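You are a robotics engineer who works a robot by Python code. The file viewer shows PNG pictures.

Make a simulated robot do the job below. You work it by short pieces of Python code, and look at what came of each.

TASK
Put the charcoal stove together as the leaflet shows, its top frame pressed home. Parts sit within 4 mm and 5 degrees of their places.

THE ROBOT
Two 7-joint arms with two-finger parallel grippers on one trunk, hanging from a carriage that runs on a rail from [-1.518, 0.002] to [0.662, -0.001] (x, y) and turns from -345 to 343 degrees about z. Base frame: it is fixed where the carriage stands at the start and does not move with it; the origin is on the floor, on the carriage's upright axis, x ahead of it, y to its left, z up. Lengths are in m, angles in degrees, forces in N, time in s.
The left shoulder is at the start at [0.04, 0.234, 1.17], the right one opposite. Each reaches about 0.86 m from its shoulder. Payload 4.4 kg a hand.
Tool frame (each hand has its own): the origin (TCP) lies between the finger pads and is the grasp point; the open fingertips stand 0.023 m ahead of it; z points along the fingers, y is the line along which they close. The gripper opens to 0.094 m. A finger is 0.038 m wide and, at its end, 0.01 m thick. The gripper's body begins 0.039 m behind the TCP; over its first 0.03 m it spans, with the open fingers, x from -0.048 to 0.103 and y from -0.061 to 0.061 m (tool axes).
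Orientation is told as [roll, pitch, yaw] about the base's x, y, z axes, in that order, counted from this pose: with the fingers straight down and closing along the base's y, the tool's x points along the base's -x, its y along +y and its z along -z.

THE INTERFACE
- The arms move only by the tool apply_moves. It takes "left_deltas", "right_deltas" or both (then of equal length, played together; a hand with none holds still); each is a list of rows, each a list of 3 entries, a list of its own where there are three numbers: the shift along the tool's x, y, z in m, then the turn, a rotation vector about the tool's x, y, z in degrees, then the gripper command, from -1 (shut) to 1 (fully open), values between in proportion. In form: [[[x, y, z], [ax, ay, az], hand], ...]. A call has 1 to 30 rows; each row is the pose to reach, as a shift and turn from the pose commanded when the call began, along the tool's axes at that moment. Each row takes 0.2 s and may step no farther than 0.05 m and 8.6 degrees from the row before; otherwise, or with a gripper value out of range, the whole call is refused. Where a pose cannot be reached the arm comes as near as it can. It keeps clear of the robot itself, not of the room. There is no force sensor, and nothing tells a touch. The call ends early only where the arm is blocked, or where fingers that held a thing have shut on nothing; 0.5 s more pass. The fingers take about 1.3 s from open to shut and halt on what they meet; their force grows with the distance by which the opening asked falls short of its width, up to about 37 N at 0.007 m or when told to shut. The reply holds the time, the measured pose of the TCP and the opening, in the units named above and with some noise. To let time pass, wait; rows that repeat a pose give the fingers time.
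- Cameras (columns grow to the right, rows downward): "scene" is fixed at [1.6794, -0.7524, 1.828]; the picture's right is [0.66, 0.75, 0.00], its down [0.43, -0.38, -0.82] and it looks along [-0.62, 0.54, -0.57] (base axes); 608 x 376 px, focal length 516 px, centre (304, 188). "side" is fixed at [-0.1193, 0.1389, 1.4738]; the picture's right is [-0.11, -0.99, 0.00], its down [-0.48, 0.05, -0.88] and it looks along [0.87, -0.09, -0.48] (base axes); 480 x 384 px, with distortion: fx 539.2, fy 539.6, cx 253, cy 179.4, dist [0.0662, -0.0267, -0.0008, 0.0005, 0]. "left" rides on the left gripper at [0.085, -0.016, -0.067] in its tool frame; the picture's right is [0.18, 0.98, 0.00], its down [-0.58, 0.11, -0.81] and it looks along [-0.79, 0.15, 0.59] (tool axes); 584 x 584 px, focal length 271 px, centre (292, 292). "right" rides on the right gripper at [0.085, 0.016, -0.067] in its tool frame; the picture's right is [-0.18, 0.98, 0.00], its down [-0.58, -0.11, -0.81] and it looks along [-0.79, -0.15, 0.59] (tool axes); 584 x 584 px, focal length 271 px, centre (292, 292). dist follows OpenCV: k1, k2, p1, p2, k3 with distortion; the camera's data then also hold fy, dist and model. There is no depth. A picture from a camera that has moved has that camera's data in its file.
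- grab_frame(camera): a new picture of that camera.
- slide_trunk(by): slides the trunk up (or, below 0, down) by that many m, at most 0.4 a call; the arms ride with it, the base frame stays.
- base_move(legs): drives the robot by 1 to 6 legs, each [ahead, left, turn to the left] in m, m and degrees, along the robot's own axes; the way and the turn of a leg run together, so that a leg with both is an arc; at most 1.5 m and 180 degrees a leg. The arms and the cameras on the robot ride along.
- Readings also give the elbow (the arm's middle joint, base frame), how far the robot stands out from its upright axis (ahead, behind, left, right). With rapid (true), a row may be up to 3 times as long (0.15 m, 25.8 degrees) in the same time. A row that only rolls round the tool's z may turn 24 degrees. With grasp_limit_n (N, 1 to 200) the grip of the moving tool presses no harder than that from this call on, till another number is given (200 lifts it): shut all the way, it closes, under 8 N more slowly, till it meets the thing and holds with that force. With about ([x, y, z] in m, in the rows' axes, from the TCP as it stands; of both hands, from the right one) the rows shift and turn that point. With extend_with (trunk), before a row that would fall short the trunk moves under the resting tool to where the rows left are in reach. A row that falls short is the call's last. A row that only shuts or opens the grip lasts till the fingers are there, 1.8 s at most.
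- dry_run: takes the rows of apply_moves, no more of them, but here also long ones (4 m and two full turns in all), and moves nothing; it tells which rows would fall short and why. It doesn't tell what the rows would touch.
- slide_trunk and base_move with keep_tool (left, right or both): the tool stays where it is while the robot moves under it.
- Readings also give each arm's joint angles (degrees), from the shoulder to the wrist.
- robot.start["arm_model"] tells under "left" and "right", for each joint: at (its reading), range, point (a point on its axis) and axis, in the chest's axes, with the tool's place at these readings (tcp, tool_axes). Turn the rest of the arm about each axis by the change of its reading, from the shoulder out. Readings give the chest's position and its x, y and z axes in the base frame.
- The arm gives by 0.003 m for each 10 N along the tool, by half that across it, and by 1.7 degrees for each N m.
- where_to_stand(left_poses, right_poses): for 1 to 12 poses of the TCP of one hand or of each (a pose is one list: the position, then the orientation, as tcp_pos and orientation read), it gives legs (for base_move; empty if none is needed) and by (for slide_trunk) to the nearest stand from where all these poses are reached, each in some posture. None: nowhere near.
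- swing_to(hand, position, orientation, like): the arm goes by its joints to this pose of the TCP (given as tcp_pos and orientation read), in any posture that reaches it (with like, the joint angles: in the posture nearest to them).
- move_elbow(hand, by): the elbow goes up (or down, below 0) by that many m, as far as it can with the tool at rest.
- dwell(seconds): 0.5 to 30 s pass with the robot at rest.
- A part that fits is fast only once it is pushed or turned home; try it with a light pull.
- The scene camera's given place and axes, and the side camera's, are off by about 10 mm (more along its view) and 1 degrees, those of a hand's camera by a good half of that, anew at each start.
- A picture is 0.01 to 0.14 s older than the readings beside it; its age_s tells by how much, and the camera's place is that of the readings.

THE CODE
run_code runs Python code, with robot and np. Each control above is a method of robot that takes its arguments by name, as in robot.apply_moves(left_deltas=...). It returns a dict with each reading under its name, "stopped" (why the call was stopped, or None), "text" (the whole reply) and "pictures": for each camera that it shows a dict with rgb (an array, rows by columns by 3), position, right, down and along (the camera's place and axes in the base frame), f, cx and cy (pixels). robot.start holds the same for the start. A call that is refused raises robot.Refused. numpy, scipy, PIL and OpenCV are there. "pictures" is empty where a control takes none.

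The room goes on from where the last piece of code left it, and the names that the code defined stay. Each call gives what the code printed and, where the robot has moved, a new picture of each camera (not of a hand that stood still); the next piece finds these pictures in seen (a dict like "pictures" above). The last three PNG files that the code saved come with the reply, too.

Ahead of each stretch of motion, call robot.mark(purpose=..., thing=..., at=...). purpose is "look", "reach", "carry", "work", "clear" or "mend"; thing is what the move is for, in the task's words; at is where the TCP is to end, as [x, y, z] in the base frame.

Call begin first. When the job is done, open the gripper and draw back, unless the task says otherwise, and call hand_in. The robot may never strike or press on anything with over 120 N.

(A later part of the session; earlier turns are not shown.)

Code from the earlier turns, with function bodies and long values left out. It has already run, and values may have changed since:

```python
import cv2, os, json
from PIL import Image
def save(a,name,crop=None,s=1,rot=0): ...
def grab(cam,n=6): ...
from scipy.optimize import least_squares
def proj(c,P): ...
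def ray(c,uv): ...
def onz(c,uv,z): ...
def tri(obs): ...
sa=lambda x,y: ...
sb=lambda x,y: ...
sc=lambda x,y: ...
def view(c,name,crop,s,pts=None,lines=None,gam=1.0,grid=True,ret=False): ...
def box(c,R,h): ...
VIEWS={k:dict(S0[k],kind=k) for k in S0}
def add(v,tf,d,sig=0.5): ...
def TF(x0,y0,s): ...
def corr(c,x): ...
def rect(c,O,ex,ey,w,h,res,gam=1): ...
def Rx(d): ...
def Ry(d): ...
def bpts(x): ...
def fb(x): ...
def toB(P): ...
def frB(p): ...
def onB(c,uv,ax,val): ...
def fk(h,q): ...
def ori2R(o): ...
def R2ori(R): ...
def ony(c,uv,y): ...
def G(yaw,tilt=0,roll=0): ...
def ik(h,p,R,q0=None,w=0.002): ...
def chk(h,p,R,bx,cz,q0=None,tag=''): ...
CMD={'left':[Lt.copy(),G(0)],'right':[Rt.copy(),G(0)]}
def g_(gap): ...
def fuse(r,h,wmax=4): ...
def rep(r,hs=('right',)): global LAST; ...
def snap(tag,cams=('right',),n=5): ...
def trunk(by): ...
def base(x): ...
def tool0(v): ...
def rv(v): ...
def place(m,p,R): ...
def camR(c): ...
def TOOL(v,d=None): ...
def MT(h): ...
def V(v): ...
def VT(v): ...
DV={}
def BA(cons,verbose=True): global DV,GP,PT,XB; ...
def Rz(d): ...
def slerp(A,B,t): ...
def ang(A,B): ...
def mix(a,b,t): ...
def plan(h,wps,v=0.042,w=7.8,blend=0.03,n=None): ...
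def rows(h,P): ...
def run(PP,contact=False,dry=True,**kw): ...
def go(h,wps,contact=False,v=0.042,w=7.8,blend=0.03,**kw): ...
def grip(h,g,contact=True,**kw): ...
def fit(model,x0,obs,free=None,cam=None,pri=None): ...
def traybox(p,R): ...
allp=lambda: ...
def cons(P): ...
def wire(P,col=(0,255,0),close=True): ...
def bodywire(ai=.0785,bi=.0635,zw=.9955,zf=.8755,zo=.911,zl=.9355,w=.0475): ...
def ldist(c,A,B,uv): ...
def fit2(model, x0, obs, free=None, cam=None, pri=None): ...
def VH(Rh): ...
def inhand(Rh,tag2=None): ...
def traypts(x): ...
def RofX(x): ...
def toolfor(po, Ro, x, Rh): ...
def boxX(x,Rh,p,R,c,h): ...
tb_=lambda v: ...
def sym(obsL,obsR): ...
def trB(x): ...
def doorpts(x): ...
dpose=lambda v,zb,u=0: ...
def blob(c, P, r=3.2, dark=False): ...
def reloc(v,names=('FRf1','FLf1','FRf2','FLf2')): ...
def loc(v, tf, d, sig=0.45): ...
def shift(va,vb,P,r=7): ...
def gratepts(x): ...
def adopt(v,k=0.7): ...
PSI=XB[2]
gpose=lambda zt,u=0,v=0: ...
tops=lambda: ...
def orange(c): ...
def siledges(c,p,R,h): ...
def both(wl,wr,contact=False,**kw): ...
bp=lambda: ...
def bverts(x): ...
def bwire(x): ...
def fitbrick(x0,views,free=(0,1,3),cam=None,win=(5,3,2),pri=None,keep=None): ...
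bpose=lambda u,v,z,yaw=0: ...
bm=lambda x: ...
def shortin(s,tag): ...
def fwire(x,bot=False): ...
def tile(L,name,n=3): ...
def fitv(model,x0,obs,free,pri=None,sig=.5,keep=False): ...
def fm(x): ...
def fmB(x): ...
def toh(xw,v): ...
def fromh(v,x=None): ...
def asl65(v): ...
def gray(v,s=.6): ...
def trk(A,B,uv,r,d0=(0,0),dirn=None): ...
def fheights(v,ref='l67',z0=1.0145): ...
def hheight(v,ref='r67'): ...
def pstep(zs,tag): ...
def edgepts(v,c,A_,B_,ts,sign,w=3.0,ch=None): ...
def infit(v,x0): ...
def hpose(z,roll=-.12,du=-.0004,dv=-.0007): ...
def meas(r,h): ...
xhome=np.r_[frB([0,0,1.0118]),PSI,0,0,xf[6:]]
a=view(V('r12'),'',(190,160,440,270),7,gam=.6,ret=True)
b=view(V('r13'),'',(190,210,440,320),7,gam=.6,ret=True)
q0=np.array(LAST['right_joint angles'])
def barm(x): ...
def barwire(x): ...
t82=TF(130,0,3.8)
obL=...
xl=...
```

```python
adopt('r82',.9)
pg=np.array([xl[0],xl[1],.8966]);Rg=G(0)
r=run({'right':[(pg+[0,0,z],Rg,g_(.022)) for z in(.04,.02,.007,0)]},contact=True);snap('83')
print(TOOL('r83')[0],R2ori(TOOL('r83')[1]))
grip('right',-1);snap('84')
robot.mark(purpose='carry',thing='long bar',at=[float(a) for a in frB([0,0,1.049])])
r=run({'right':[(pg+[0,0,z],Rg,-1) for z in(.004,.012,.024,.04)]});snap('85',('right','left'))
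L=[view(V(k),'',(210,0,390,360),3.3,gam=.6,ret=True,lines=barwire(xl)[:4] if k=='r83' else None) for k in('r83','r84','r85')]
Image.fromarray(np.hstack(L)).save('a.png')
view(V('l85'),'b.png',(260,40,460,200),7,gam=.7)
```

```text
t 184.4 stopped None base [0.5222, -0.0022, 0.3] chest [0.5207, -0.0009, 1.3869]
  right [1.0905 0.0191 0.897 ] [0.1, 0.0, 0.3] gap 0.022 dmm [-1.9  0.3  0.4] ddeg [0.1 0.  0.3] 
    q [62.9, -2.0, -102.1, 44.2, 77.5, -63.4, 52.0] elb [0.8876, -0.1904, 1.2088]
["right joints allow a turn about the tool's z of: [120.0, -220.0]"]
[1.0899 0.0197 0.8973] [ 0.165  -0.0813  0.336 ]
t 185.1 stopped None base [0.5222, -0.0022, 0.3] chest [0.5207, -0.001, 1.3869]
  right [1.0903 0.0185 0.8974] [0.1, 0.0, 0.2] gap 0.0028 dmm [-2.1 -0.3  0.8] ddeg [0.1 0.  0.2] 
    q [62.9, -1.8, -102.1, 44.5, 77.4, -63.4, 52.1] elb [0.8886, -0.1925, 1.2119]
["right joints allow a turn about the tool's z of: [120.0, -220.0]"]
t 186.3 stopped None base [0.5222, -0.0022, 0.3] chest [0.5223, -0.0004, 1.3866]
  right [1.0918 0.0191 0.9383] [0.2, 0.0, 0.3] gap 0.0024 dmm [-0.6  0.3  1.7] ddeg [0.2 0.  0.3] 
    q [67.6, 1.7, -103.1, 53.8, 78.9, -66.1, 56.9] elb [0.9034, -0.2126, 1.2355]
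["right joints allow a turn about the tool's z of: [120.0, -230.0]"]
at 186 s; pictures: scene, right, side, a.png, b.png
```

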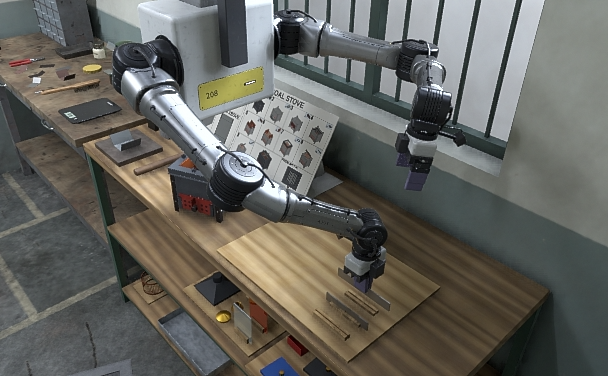

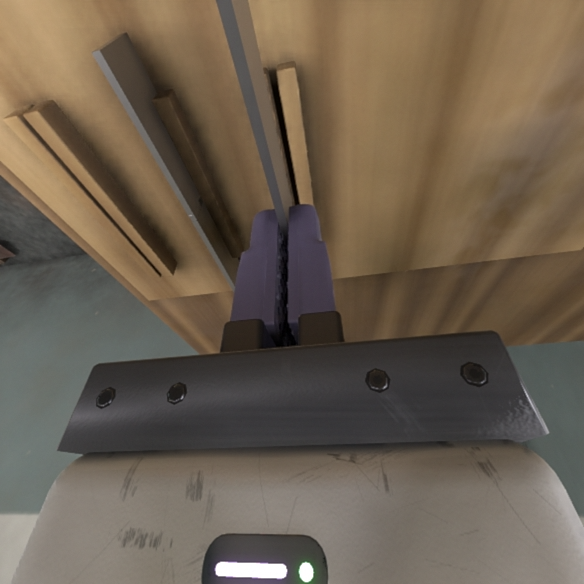

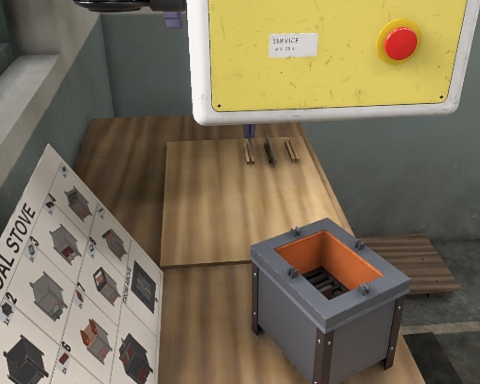

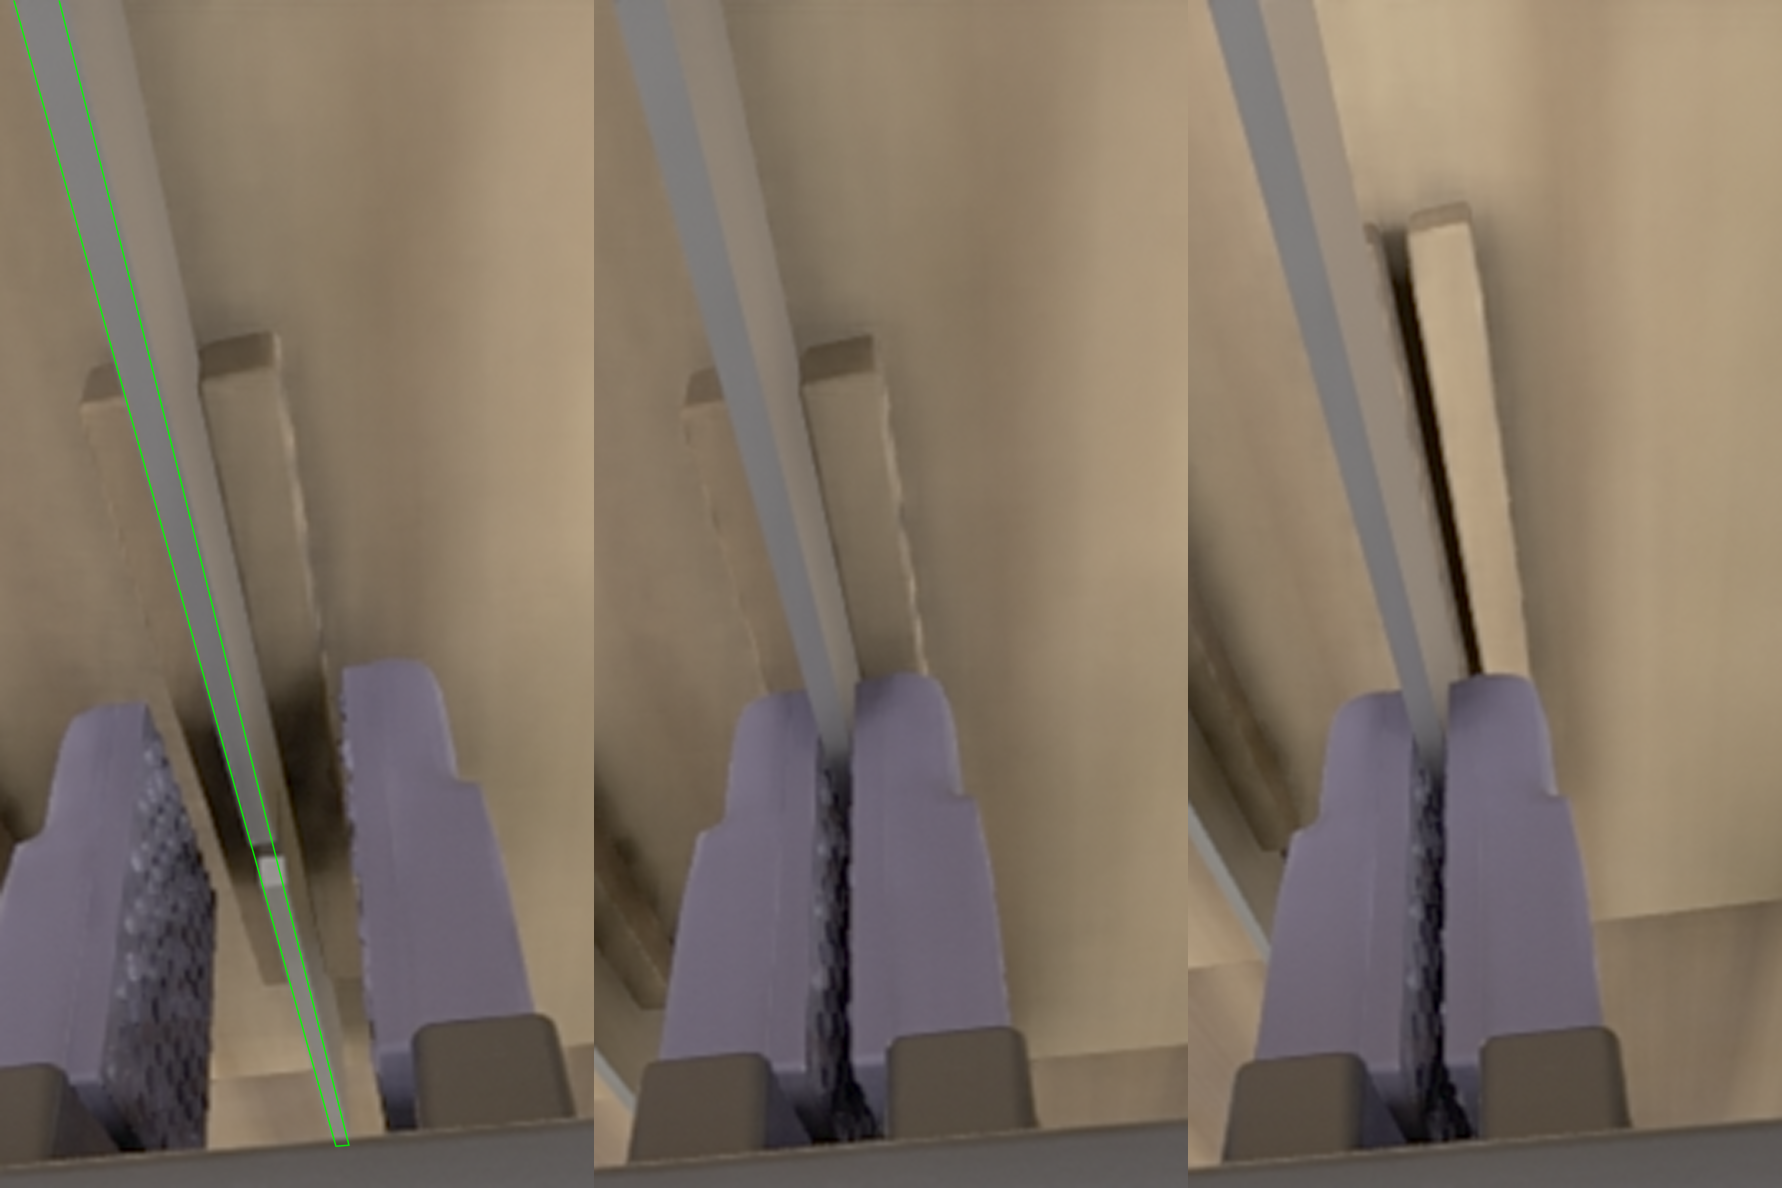

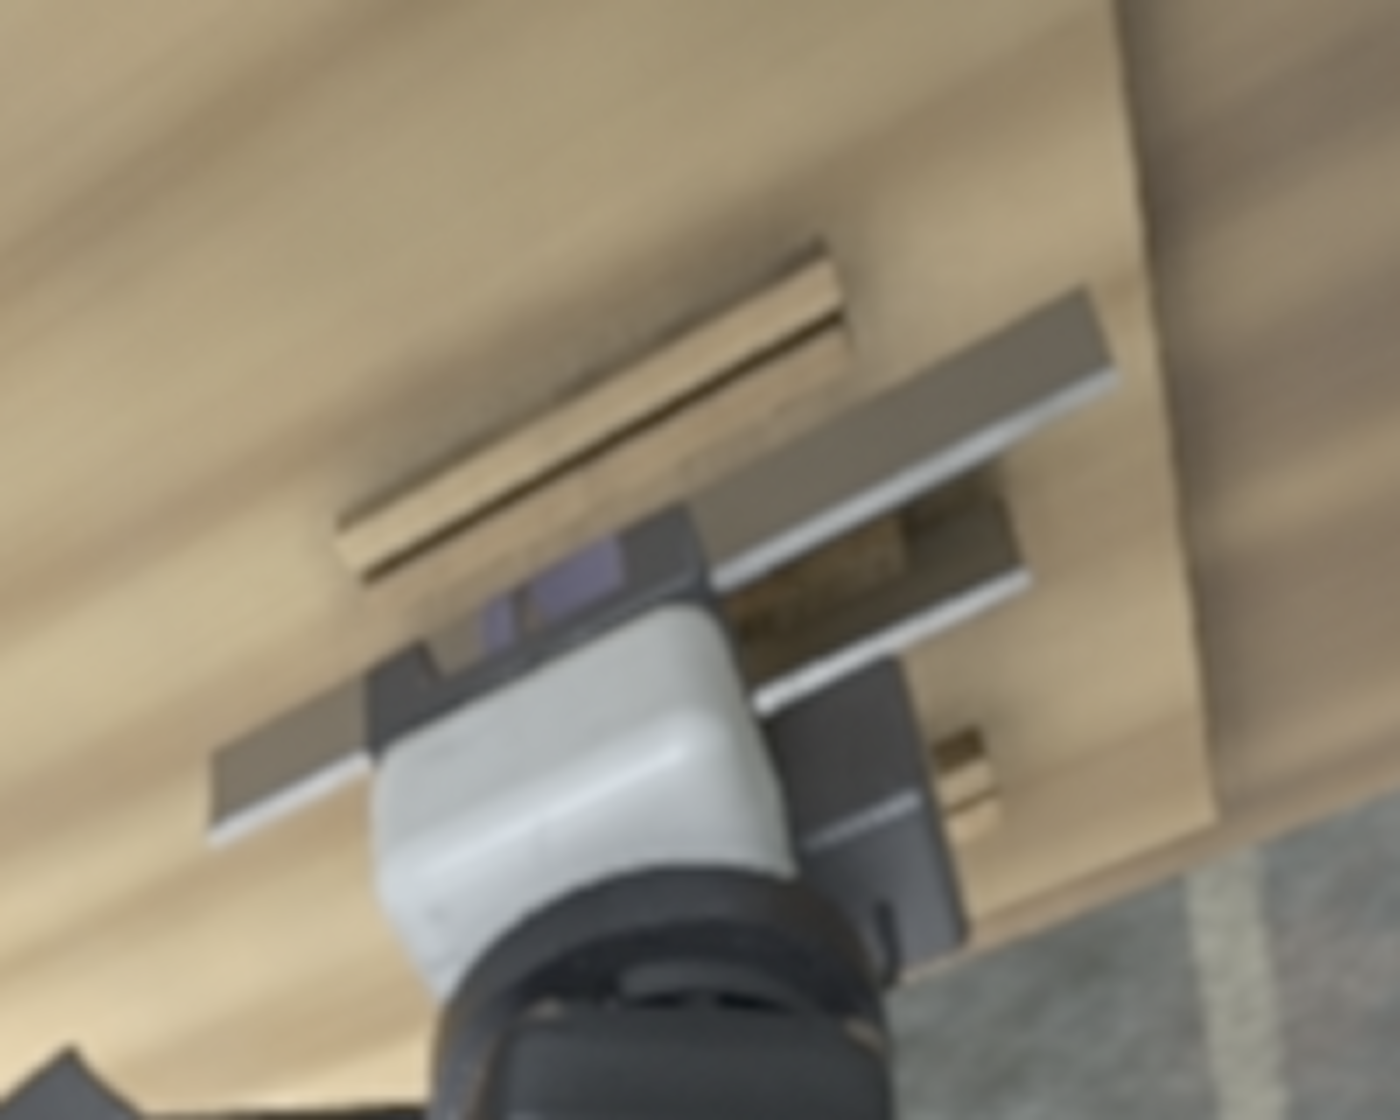

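```python
def barmH(x):
    P=barm(x);P['h1']=x[11:14];P['h2']=x[14:17];P['h3']=x[17:20];return P
t83=TF(210,0,3.3);t84=TF(210-180,0,3.3);t85=TF(210-360,0,3.3);t82b=TF(80,0,4.5)
ob2=obL+[('r82',t82b,[('h1',(924,199)),('h2',(927,222)),('h3',(733,268))]),
 ('r83',t83,[('nNC',(266,846)),('nFC',(273,885)),(('NR','FR'),(22,2)),(('NL','FL'),(67,2)),(('bNL','bFL'),(124,2)),('h1',(276,332)),('h2',(280,363)),('h3',(82,405))]),
 ('r84',t84,[('h1',(873,335)),('h2',(878,367)),('h3',(682,408))]),
 ('r85',t85,[('h1',(1467,202)),('h2',(1470,221))])]
x2=fitv(barmH,np.r_[xl,1.047,.028,.859,1.047,.028,.869,1.047,.009,.869],ob2,free=(0,1,2,3,5,6,7,8,9,10)+tuple(range(11,20)),pri=lambda x:[(x[2]-x[8]-.859)/.0007,(x[2]-x[8]-x[13])/.0002,(x[6]-.0853)/.001,x[5]/2],keep=('r83','r84','r85'))
xl=x2[:11];xa=toh(xl,'r84');print('from pick',xa)
tl85=TF(260,40,7);DV['l85']=DV['l82']
obi=[('r85',t85,[(('NR','FR'),(1208,2)),(('NL','FL'),(1254,2)),(('bNL','bFL'),(1312,2)),(('NR','FR'),(1403,690)),(('NL','FL'),(1430,690)),(('bNL','bFL'),(1362,220))]),
 ('l85',tl85,[('NC',(209,838)),('FC',(1117,372)),('bFL',(1086,286)),('bNL',(214,753))])]
xb=fit2(barm,np.r_[xa,xl[6:]],obi,free=range(6),cam=inhand(G(0)),pri=lambda x:[(x[0]-xa[0])/.0005,(x[2]-xa[2])/.0005,(x[4]-xa[4])/.3])
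ph=frB([0,0,1.085]);dx=.2-LAST['chest position'][0]
adopt('r85',.6)
r=go('right',[(np.array([1.0,.005,1.02]),G(8),-1),(ph-[dx,0,0],G(PSI),-1)])
base(.2)
snap('86',('right','left','scene','side'))
view(V('r86'),'a.png',(0,0,584,380),2.7,gam=.6,lines=fwire(xhome))
```

```text
fit [ 1.0921  0.0188  0.8854 -0.0277  0.      0.1149  0.0852  0.0013  0.0262  0.0028  0.0139  1.0442  0.0281  0.8591  1.0451  0.0283  0.8643  1.0446  0.0086
  0.8658] 
 +- [0.0003 0.0003 0.0004 0.1018 0.359  0.0003 0.0001 0.0007 0.0001 0.0007 0.0003 0.0003 0.0006 0.0005 0.0003 0.0016 0.0005 0.0005 0.0016] 
 res [-0.  -0.9 -0.8 -0.7 -0.   2.4  0.2  0.1  0.3  0.2 -0.5  0.1  0.3  0.3  0.5 -0.1 -0.6 -0.6  0.   0.1  0.1 -0.   0.   0.8 -0.1 -0.5  0.2 -0.   0.5 -0.2 -0.6
  0.1 -0.6  0.2 -0.2 -0.   0.  -0.   0.9  0.3 -1.8 -0.   0.1 -0.  -0.   0.3  0.   0.2 -0.2  0.1  0.1  0.4 -0.2 -0.2  0.2 -0.1 -0.1 -0.2 -0.   0.3]
l61 [-0.5  0.2 -0.2] [ 0.05  0.06 -0.01]
l82 [-0.2  0.4  0.5] [0.04 0.07 0.01]
r12 [-0.3 -0.  -0.2] [0.01 0.03 0.03]
r82 [ 0.6 -0.7 -0.7] [-0.05  0.12 -0.04]
r83 [ 2.  -0.7 -1.5] [-0.02  0.    0.04]
r84 [ 1.2  0.6 -0.1] [ 0.01 -0.02 -0.02]
r85 [ 0.1 -0.7  0.1] [-0.02  0.    0.01]
from pick [ 0.0012 -0.     -0.0123 -0.3127  0.0562 -0.0503]
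fit [ 0.0013 -0.     -0.0124  0.1572 -0.0436  0.4804  0.0852  0.0013  0.0262  0.0028  0.0139] 
 +- [0.0002 0.0001 0.0002 0.0974 0.114  0.2072] 
 res [ 0.4 -0.1  0.2  0.2 -0.3 -0.5  0.1  1.3  0.2  0.6  0.  -0.8 -0.7  0.6  0.3 -0.3 -0.3]
t 188.8 stopped None base [0.5222, -0.0022, 0.3] chest [0.5198, 0.0005, 1.385]
  right [ 0.7875 -0.0213  1.0853] [0.1, -0.1, 25.4] gap 0.0024 dmm [1.  0.3 0.3] ddeg [ 0.13 -0.05 -0.16] 
    q [79.3, 16.8, -109.0, 133.1, 67.2, -81.4, 94.5] elb [0.9186, -0.313, 1.305]
["right joints allow a turn about the tool's z of: [90.0, -300.0]"]
t 191.2 stopped None base [0.1943, 0.0003, 0.2] chest [0.1972, -0.0011, 1.3863]
  left [0.7695 0.1494 1.2091] [0.0, -7.9, -130.3] gap 0.0935 dmm [-2.6  2.4  0.6] ddeg [ 0.08 -0.06  0.  ] 
    q [83.3, 32.4, -82.2, 87.0, 91.9, -92.0, -75.9] elb [0.5661, 0.4085, 1.3499]
  right [ 0.4634 -0.0214  1.0842] [0.2, 0.0, 25.4] gap 0.0024 dmm [-3.5  0.1 -0.9] ddeg [ 0.15  0.1  -0.13] 
    q [79.3, 16.8, -108.9, 133.0, 67.2, -81.4, 94.4] elb [0.5954, -0.3119, 1.3077]
at 191 s; pictures: scene, right, left, side, a.png
```

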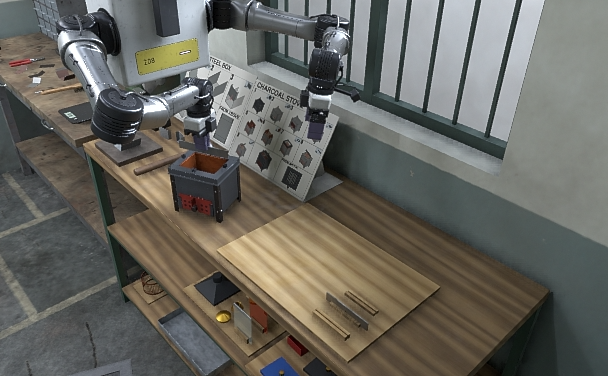

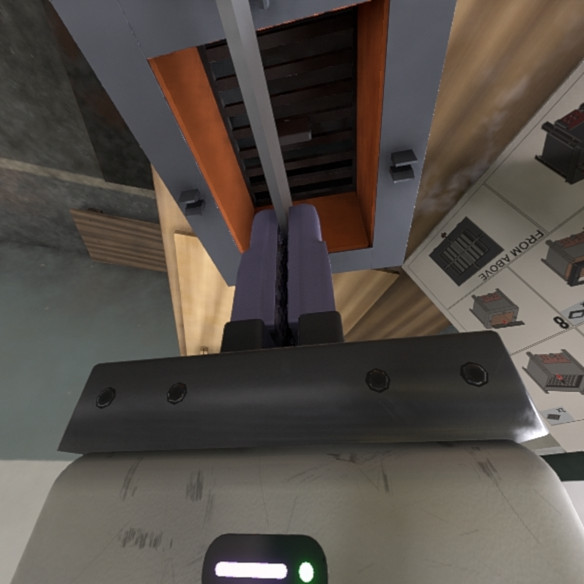

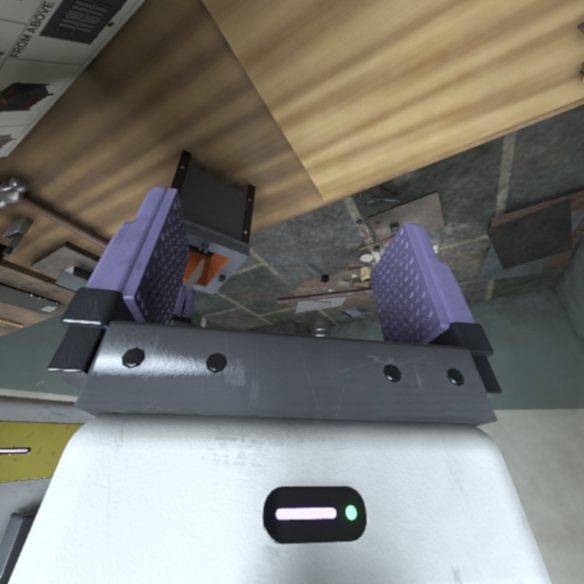

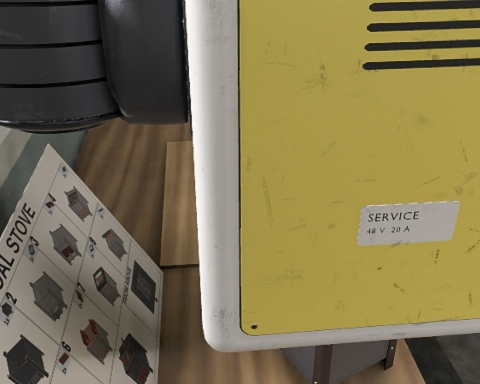

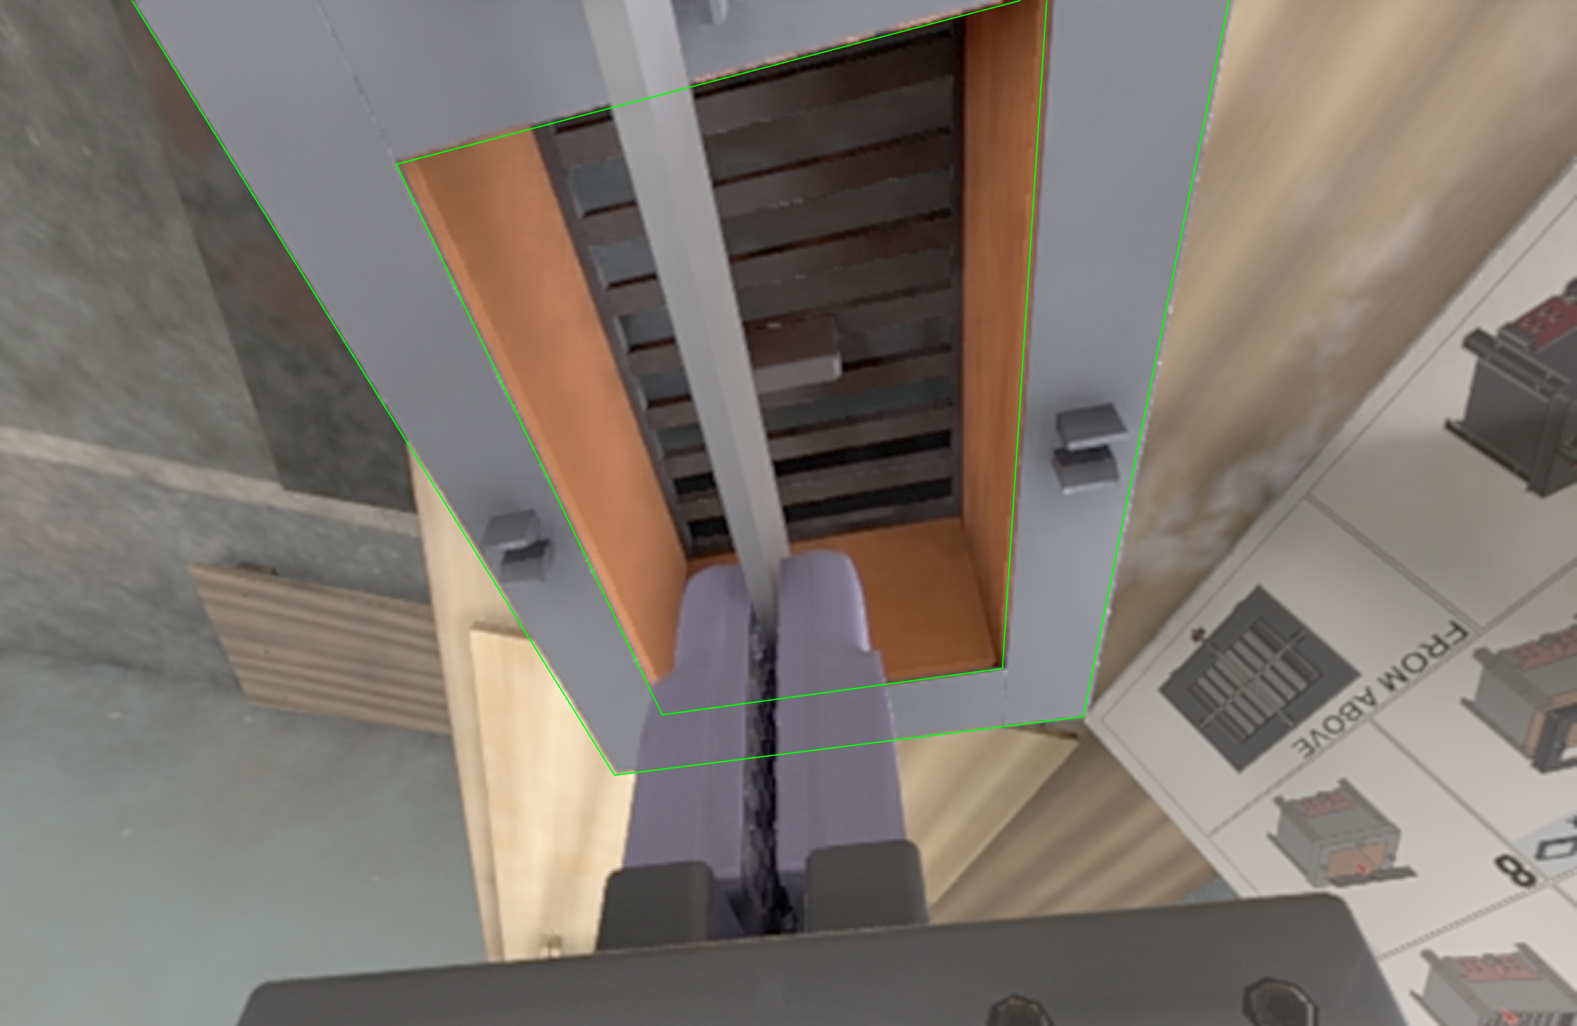

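```python
def floc(v,masks=(),show=None):
    P=fm(xhome);Mv=MT('right');d=np.zeros(6)
    mk=np.zeros((584,584),np.uint8);mk[322:]=1;mk[:4]=1;mk[:,:4]=1;mk[:,-4:]=1
    for m in masks: cv2.fillPoly(mk,[np.array(m,np.int32)],1)
    o=['NR','FR','FL','NL']
    for w in(4,2):
        c=place(Mv,*TOOL(v,d));E=[]
        for pre in('','i'):
            for i in range(4):
                a,b=P[pre+o[i]],P[pre+o[(i+1)%4]];ts=[]
                for s in np.linspace(.04,.96,24):
                    Q=a+(b-a)*s;u=proj(c,Q)
                    if (Q-c['position'])@c['along']>.02 and 0<u[0]<583 and 0<u[1]<583 and not mk[int(u[1]),int(u[0])]: ts.append(s)
                if ts: E.append((a,b,edgepts(v,c,a,b,ts,0,w,(0,0,1) if pre else (1,0,-1))))
        def f(y):
            c=place(Mv,*TOOL(v,y));return np.r_[[ldist(c,a,b,u)/.6 for a,b,U in E for u in U],y/np.array([.0015]*3+[.002]*3)]
        s=least_squares(f,d,x_scale=.001,loss='soft_l1');d=s.x
    DV[v]=d;p,R=TOOL(v);print(v,'n',len(s.fun)-6,'med px %.2f'%(np.median(abs(s.fun[:-6]))*.6),'dv',np.round(d[:3]*1000,1),np.round(np.degrees(d[3:]),2),'hand',np.round(toB(p)*1000,1),np.round(R2ori(R),2),'cmd',np.round(toB(VIEWS[v]['cmd'][0])*1000,1),np.round(R2ori(VIEWS[v]['cmd'][1]),2))
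MK=[[(245,195),(330,195),(345,325),(222,325)],[(208,0),(256,0),(302,210),(262,210)]]
floc('r86',MK)
xh=np.r_[.0013,.0001,-.0124,.1,0,.2]
w_=fromh('r86');print(toB(w_[:3]),w_[3:])
view(V('r86'),'a.png',(100,0,480,300),4.2,gam=.6,lines=fwire(xhome)+barwire(np.r_[w_,xl[6:]]),pts=[frB([0,s*.0585,1.0118+z]) for s in(-1,1) for z in(0,.011)])
```

```text
r86 n 119 med px 0.30 dv [ 0.6 -0.5 -0.7] [-0.02 -0.1  -0.15] hand [  -0.9    0.1 1084. ] [ 0.13 -0.11 25.29] cmd [  -0.6    0.5 1084.2] [ 0.2 -0.  25.4]
[0.0005 0.0002 1.0716] [25.3891 -0.1103  0.3249]
at 191 s; pictures: a.png
```

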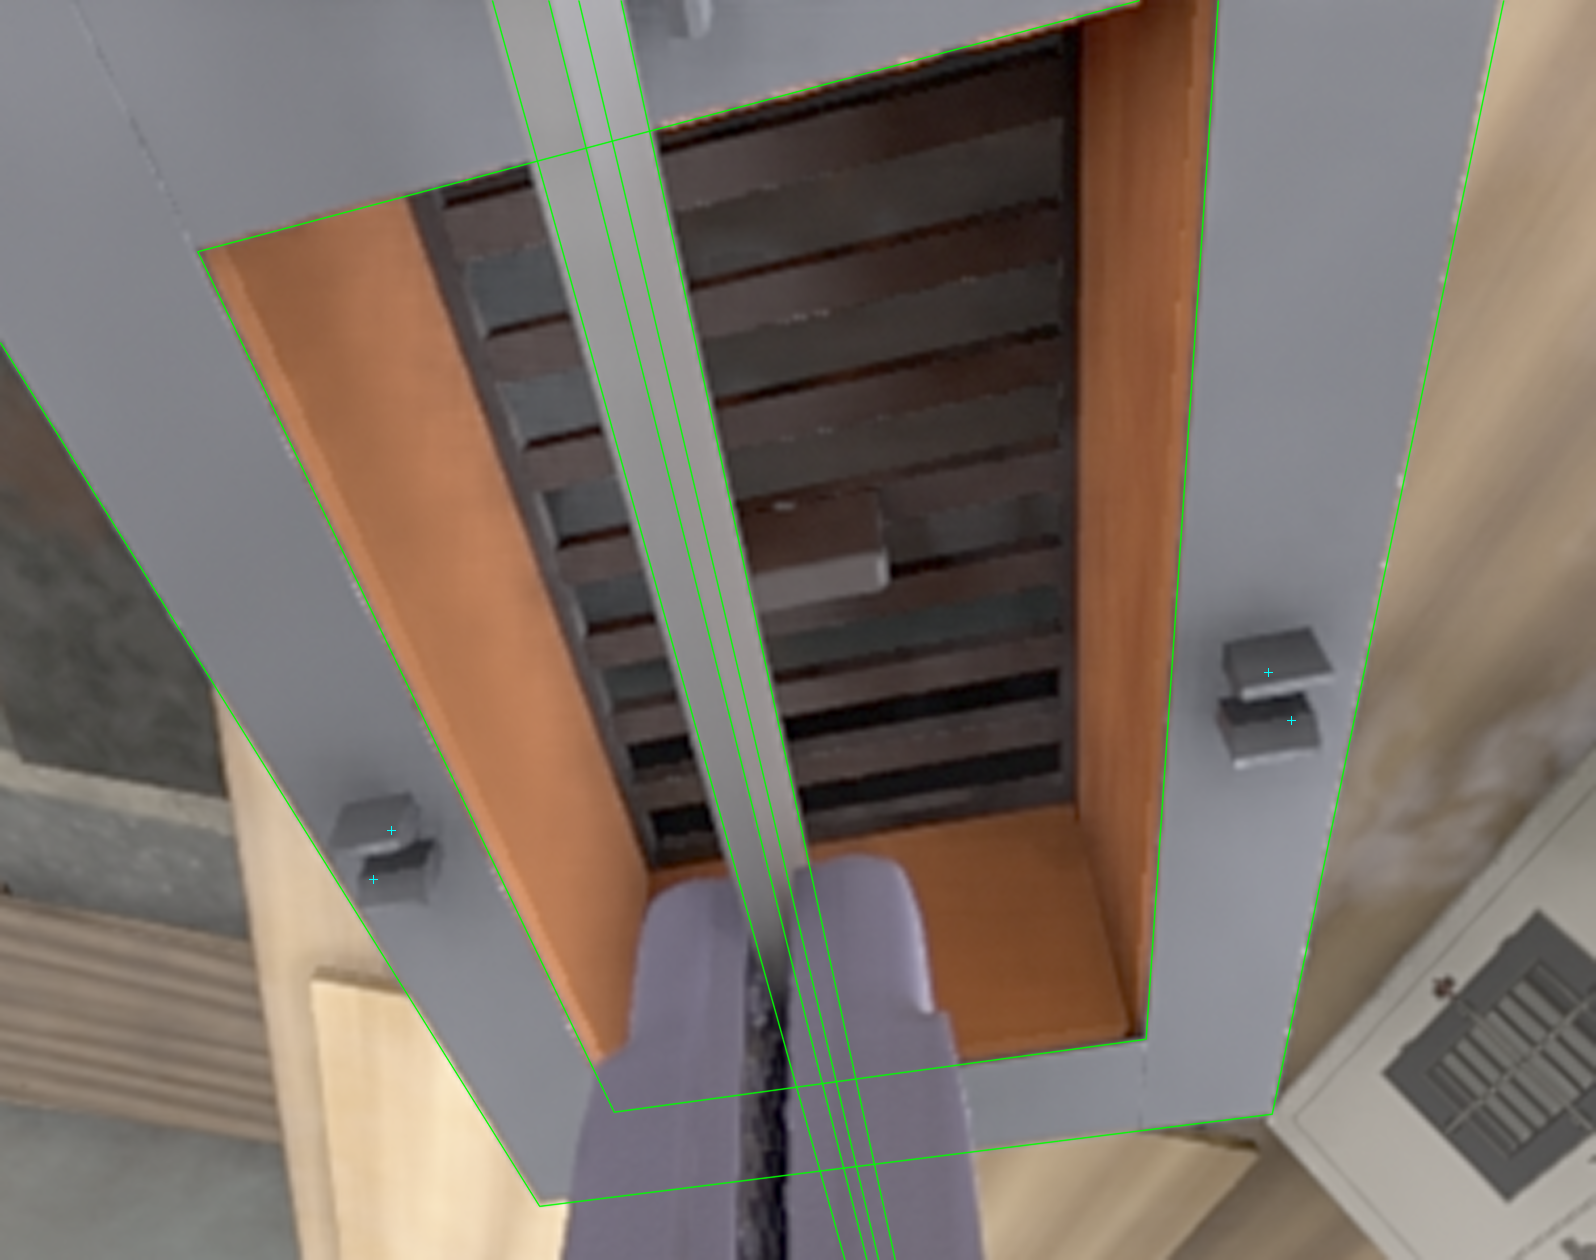

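```python
adopt('r86',1)
r=run({'right':[bpose(0,0,z) for z in(1.064,1.056,1.051,1.048,1.045,1.042)]},contact=True);snap('87',n=8)
floc('r87',MK);w_=fromh('r87');print(toB(w_[:3]),w_[3:])
view(V('r87'),'a.png',(0,0,584,340),2.8,gam=.6,lines=fwire(xhome)+barwire(np.r_[w_,xl[6:]]))
```

```text
t 192.7 stopped None base [0.1939, 0.0003, 0.2] chest [0.1968, -0.0011, 1.3863]
  right [ 0.4618 -0.0209  1.0574] [0.1, -0.1, 25.4] gap 0.0024 dmm [-1.3  1.3  3. ] ddeg [ 0.31  0.04 -0.06] 
    q [76.3, 16.8, -111.6, 130.6, 63.0, -80.1, 93.5] elb [0.5893, -0.3139, 1.2888]
["right joints allow a turn about the tool's z of: [100.0, -300.0]"]
r87 n 123 med px 0.22 dv [ 0.5 -0.7 -2.1] [-0.05 -0.05 -0.06] hand [  -1.7    0.3 1054.8] [ 0.04 -0.13 25.41] cmd [  -1.3   -0.1 1054.4] [-0.2  -0.   25.46]
[-0.0004  0.0004  1.0424] [25.5118 -0.1341  0.239 ]
at 193 s; pictures: scene, right, side, a.png
```

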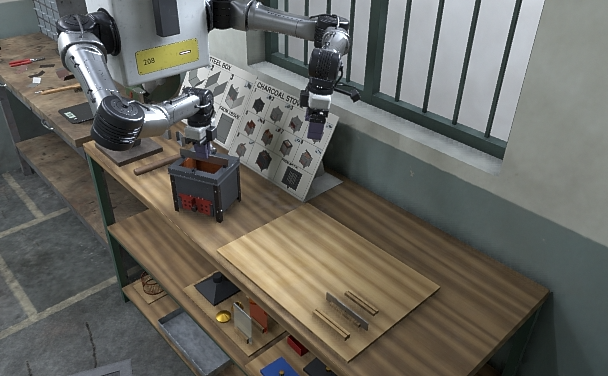

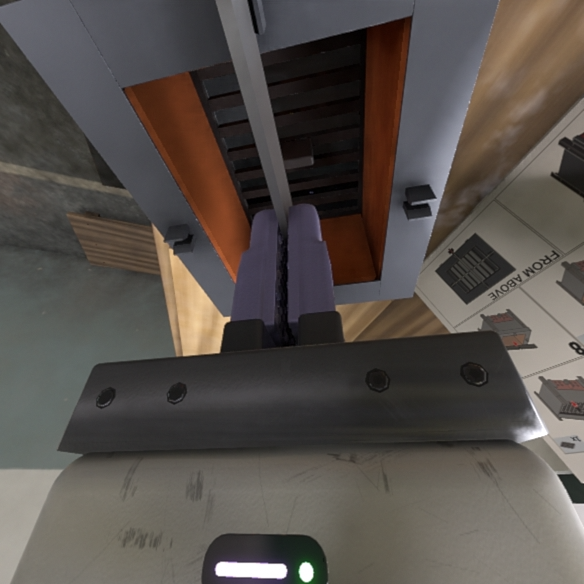

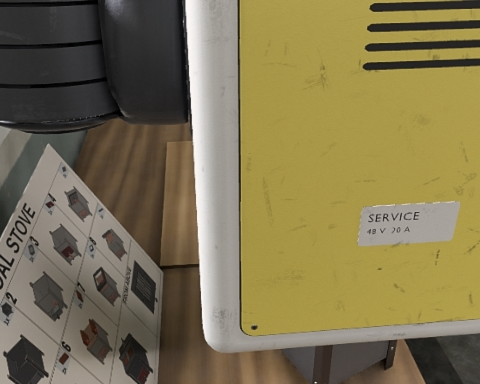

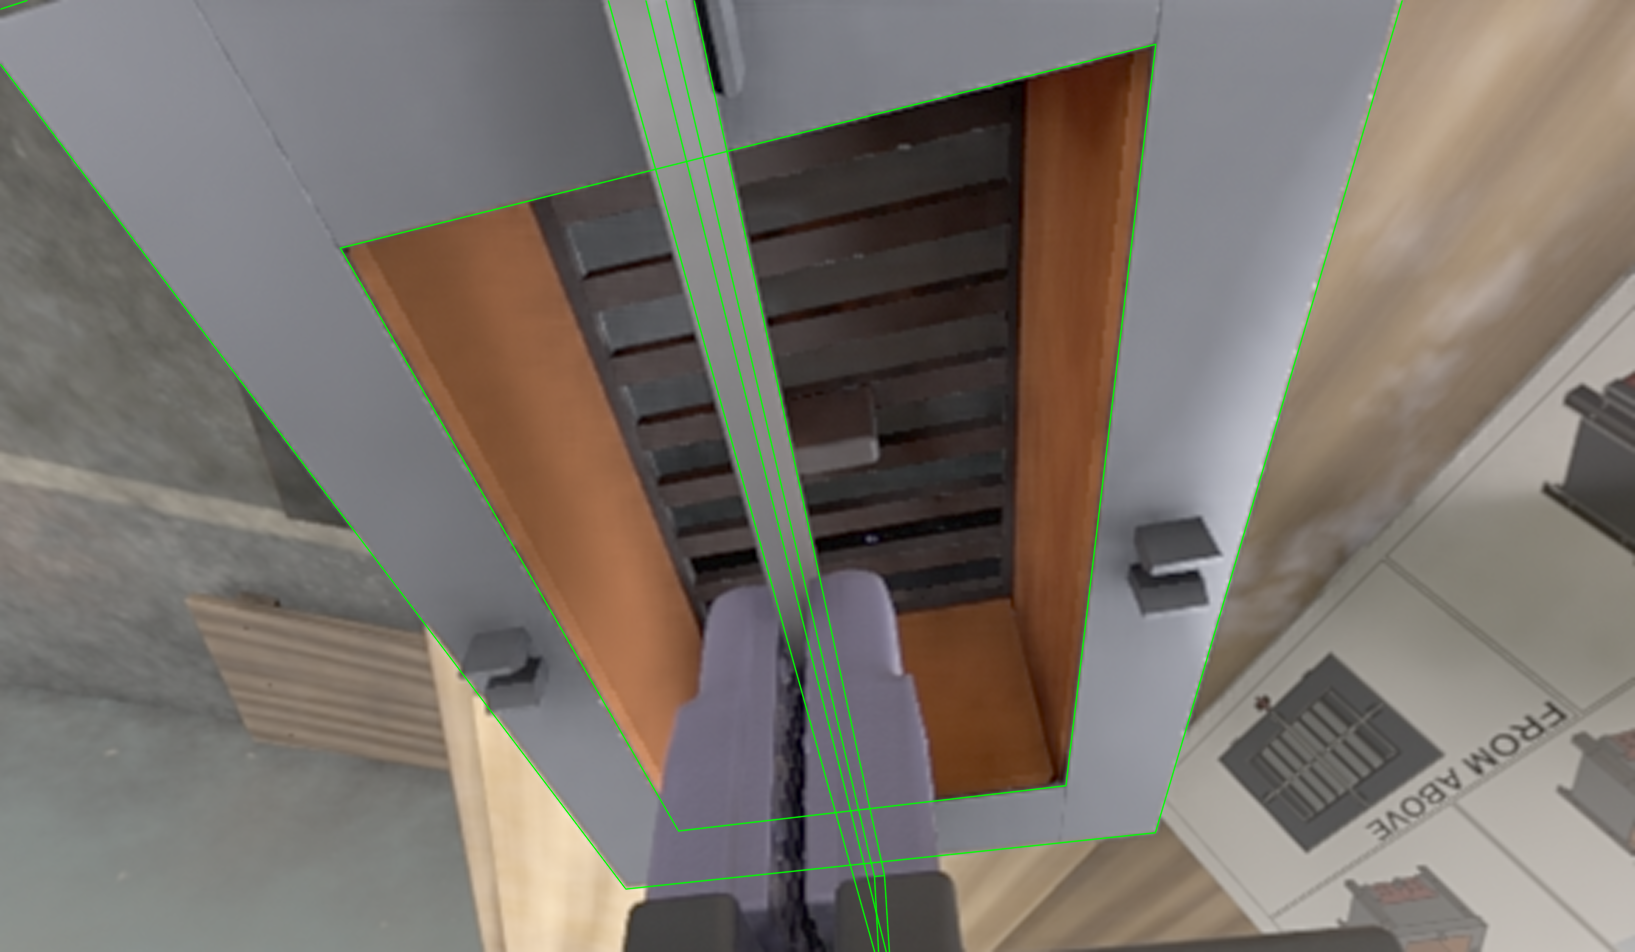

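```python
adopt('r87',.9)
r=run({'right':[bpose(0,0,z) for z in(1.040,1.0385,1.037)]},contact=True);snap('88',n=8)
floc('r88',MK);w_=fromh('r88');print(toB(w_[:3]),w_[3:])
if w_[2]<1.0392:
    p,R=CMD['right']
    robot.mark(purpose='clear',thing='long bar',at=[float(a) for a in p+[0,0,.04]])
    grip('right',g_(.022));snap('89',n=8)
    r=run({'right':[(p+[0,0,z],R,g_(.022)) for z in(.008,.022,.04)]});snap('90',('right','left','scene'),n=8)
    MK2=[[(222,195),(350,195),(385,325),(185,325)],[(208,0),(275,0),(310,210),(262,210)]]
    floc('r89',MK2);floc('r90',MK2)
    xlh=np.r_[frB([0,0,1.0378]),PSI,0,0,xl[6:]]
    a=view(V('r89'),'',(180,0,400,350),3.6,gam=.6,ret=True,pts=[barm(xlh)[k] for k in('nNC','nFC','FC')]);b=view(V('r90'),'',(180,0,400,350),3.6,gam=.6,ret=True,pts=[barm(xlh)[k] for k in('nNC','nFC','FC')])
    Image.fromarray(np.hstack([a,b])).save('a.png')
```

```text
t 193.6 stopped None base [0.1938, 0.0003, 0.2] chest [0.1968, -0.001, 1.3863]
  right [ 0.4631 -0.0218  1.0507] [-0.5, 0.1, 25.4] gap 0.0024 dmm [0.  0.4 1.3] ddeg [-0.31 -0.04 -0.06] 
    q [76.0, 16.4, -112.0, 129.9, 62.7, -80.3, 93.4] elb [0.5892, -0.3115, 1.2845]
["right joints allow a turn about the tool's z of: [100.0, -290.0]"]
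r88 n 124 med px 0.18 dv [ 0.3 -0.1 -0.8] [-0.08  0.03 -0.06] hand [  -0.9   -0.2 1050.1] [-0.57  0.08 25.39] cmd [  -1.3   -0.1 1049.4] [-0.2  -0.   25.46]
[ 0.0004 -0.0002  1.0377] [25.4889  0.0835 -0.372 ]
t 194.9 stopped None base [0.1938, 0.0003, 0.2] chest [0.1968, -0.001, 1.3863]
  right [ 0.4634 -0.0223  1.051 ] [-0.5, 0.1, 25.4] gap 0.0225 dmm [ 0.3 -0.1  1.6] ddeg [-0.31 -0.04 -0.06] 
    q [75.9, 16.4, -112.1, 129.9, 62.6, -80.3, 93.3] elb [0.5892, -0.3115, 1.2845]
["right joints allow a turn about the tool's z of: [100.0, -290.0]"]
t 195.9 stopped None base [0.1939, 0.0003, 0.2] chest [0.1969, -0.0011, 1.3863]
  right [ 0.4627 -0.021   1.0901] [-0.5, 0.0, 25.4] gap 0.0225 dmm [-0.4  1.2  0.7] ddeg [-0.27 -0.13 -0.06] 
    q [79.3, 16.6, -107.9, 133.1, 68.1, -82.8, 94.3] elb [0.5975, -0.3131, 1.3072]
["right joints allow a turn about the tool's z of: [90.0, -300.0]"]
r89 n 99 med px 0.19 dv [ 0.5  0.3 -1.3] [-0.01 -0.   -0.04] hand [  -0.8   -0.3 1049.3] [-0.51  0.05 25.41] cmd [  -1.3   -0.1 1049.4] [-0.2  -0.   25.46]
r90 n 94 med px 0.27 dv [ 0.3 -0.3 -1.4] [ 0.05 -0.04 -0.06] hand [  -0.3   -0.2 1089. ] [-0.53 -0.06 25.36] cmd [  -1.3    0.2 1089.5] [-0.26 -0.   25.45]
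at 196 s; pictures: scene, right, side, a.png
```

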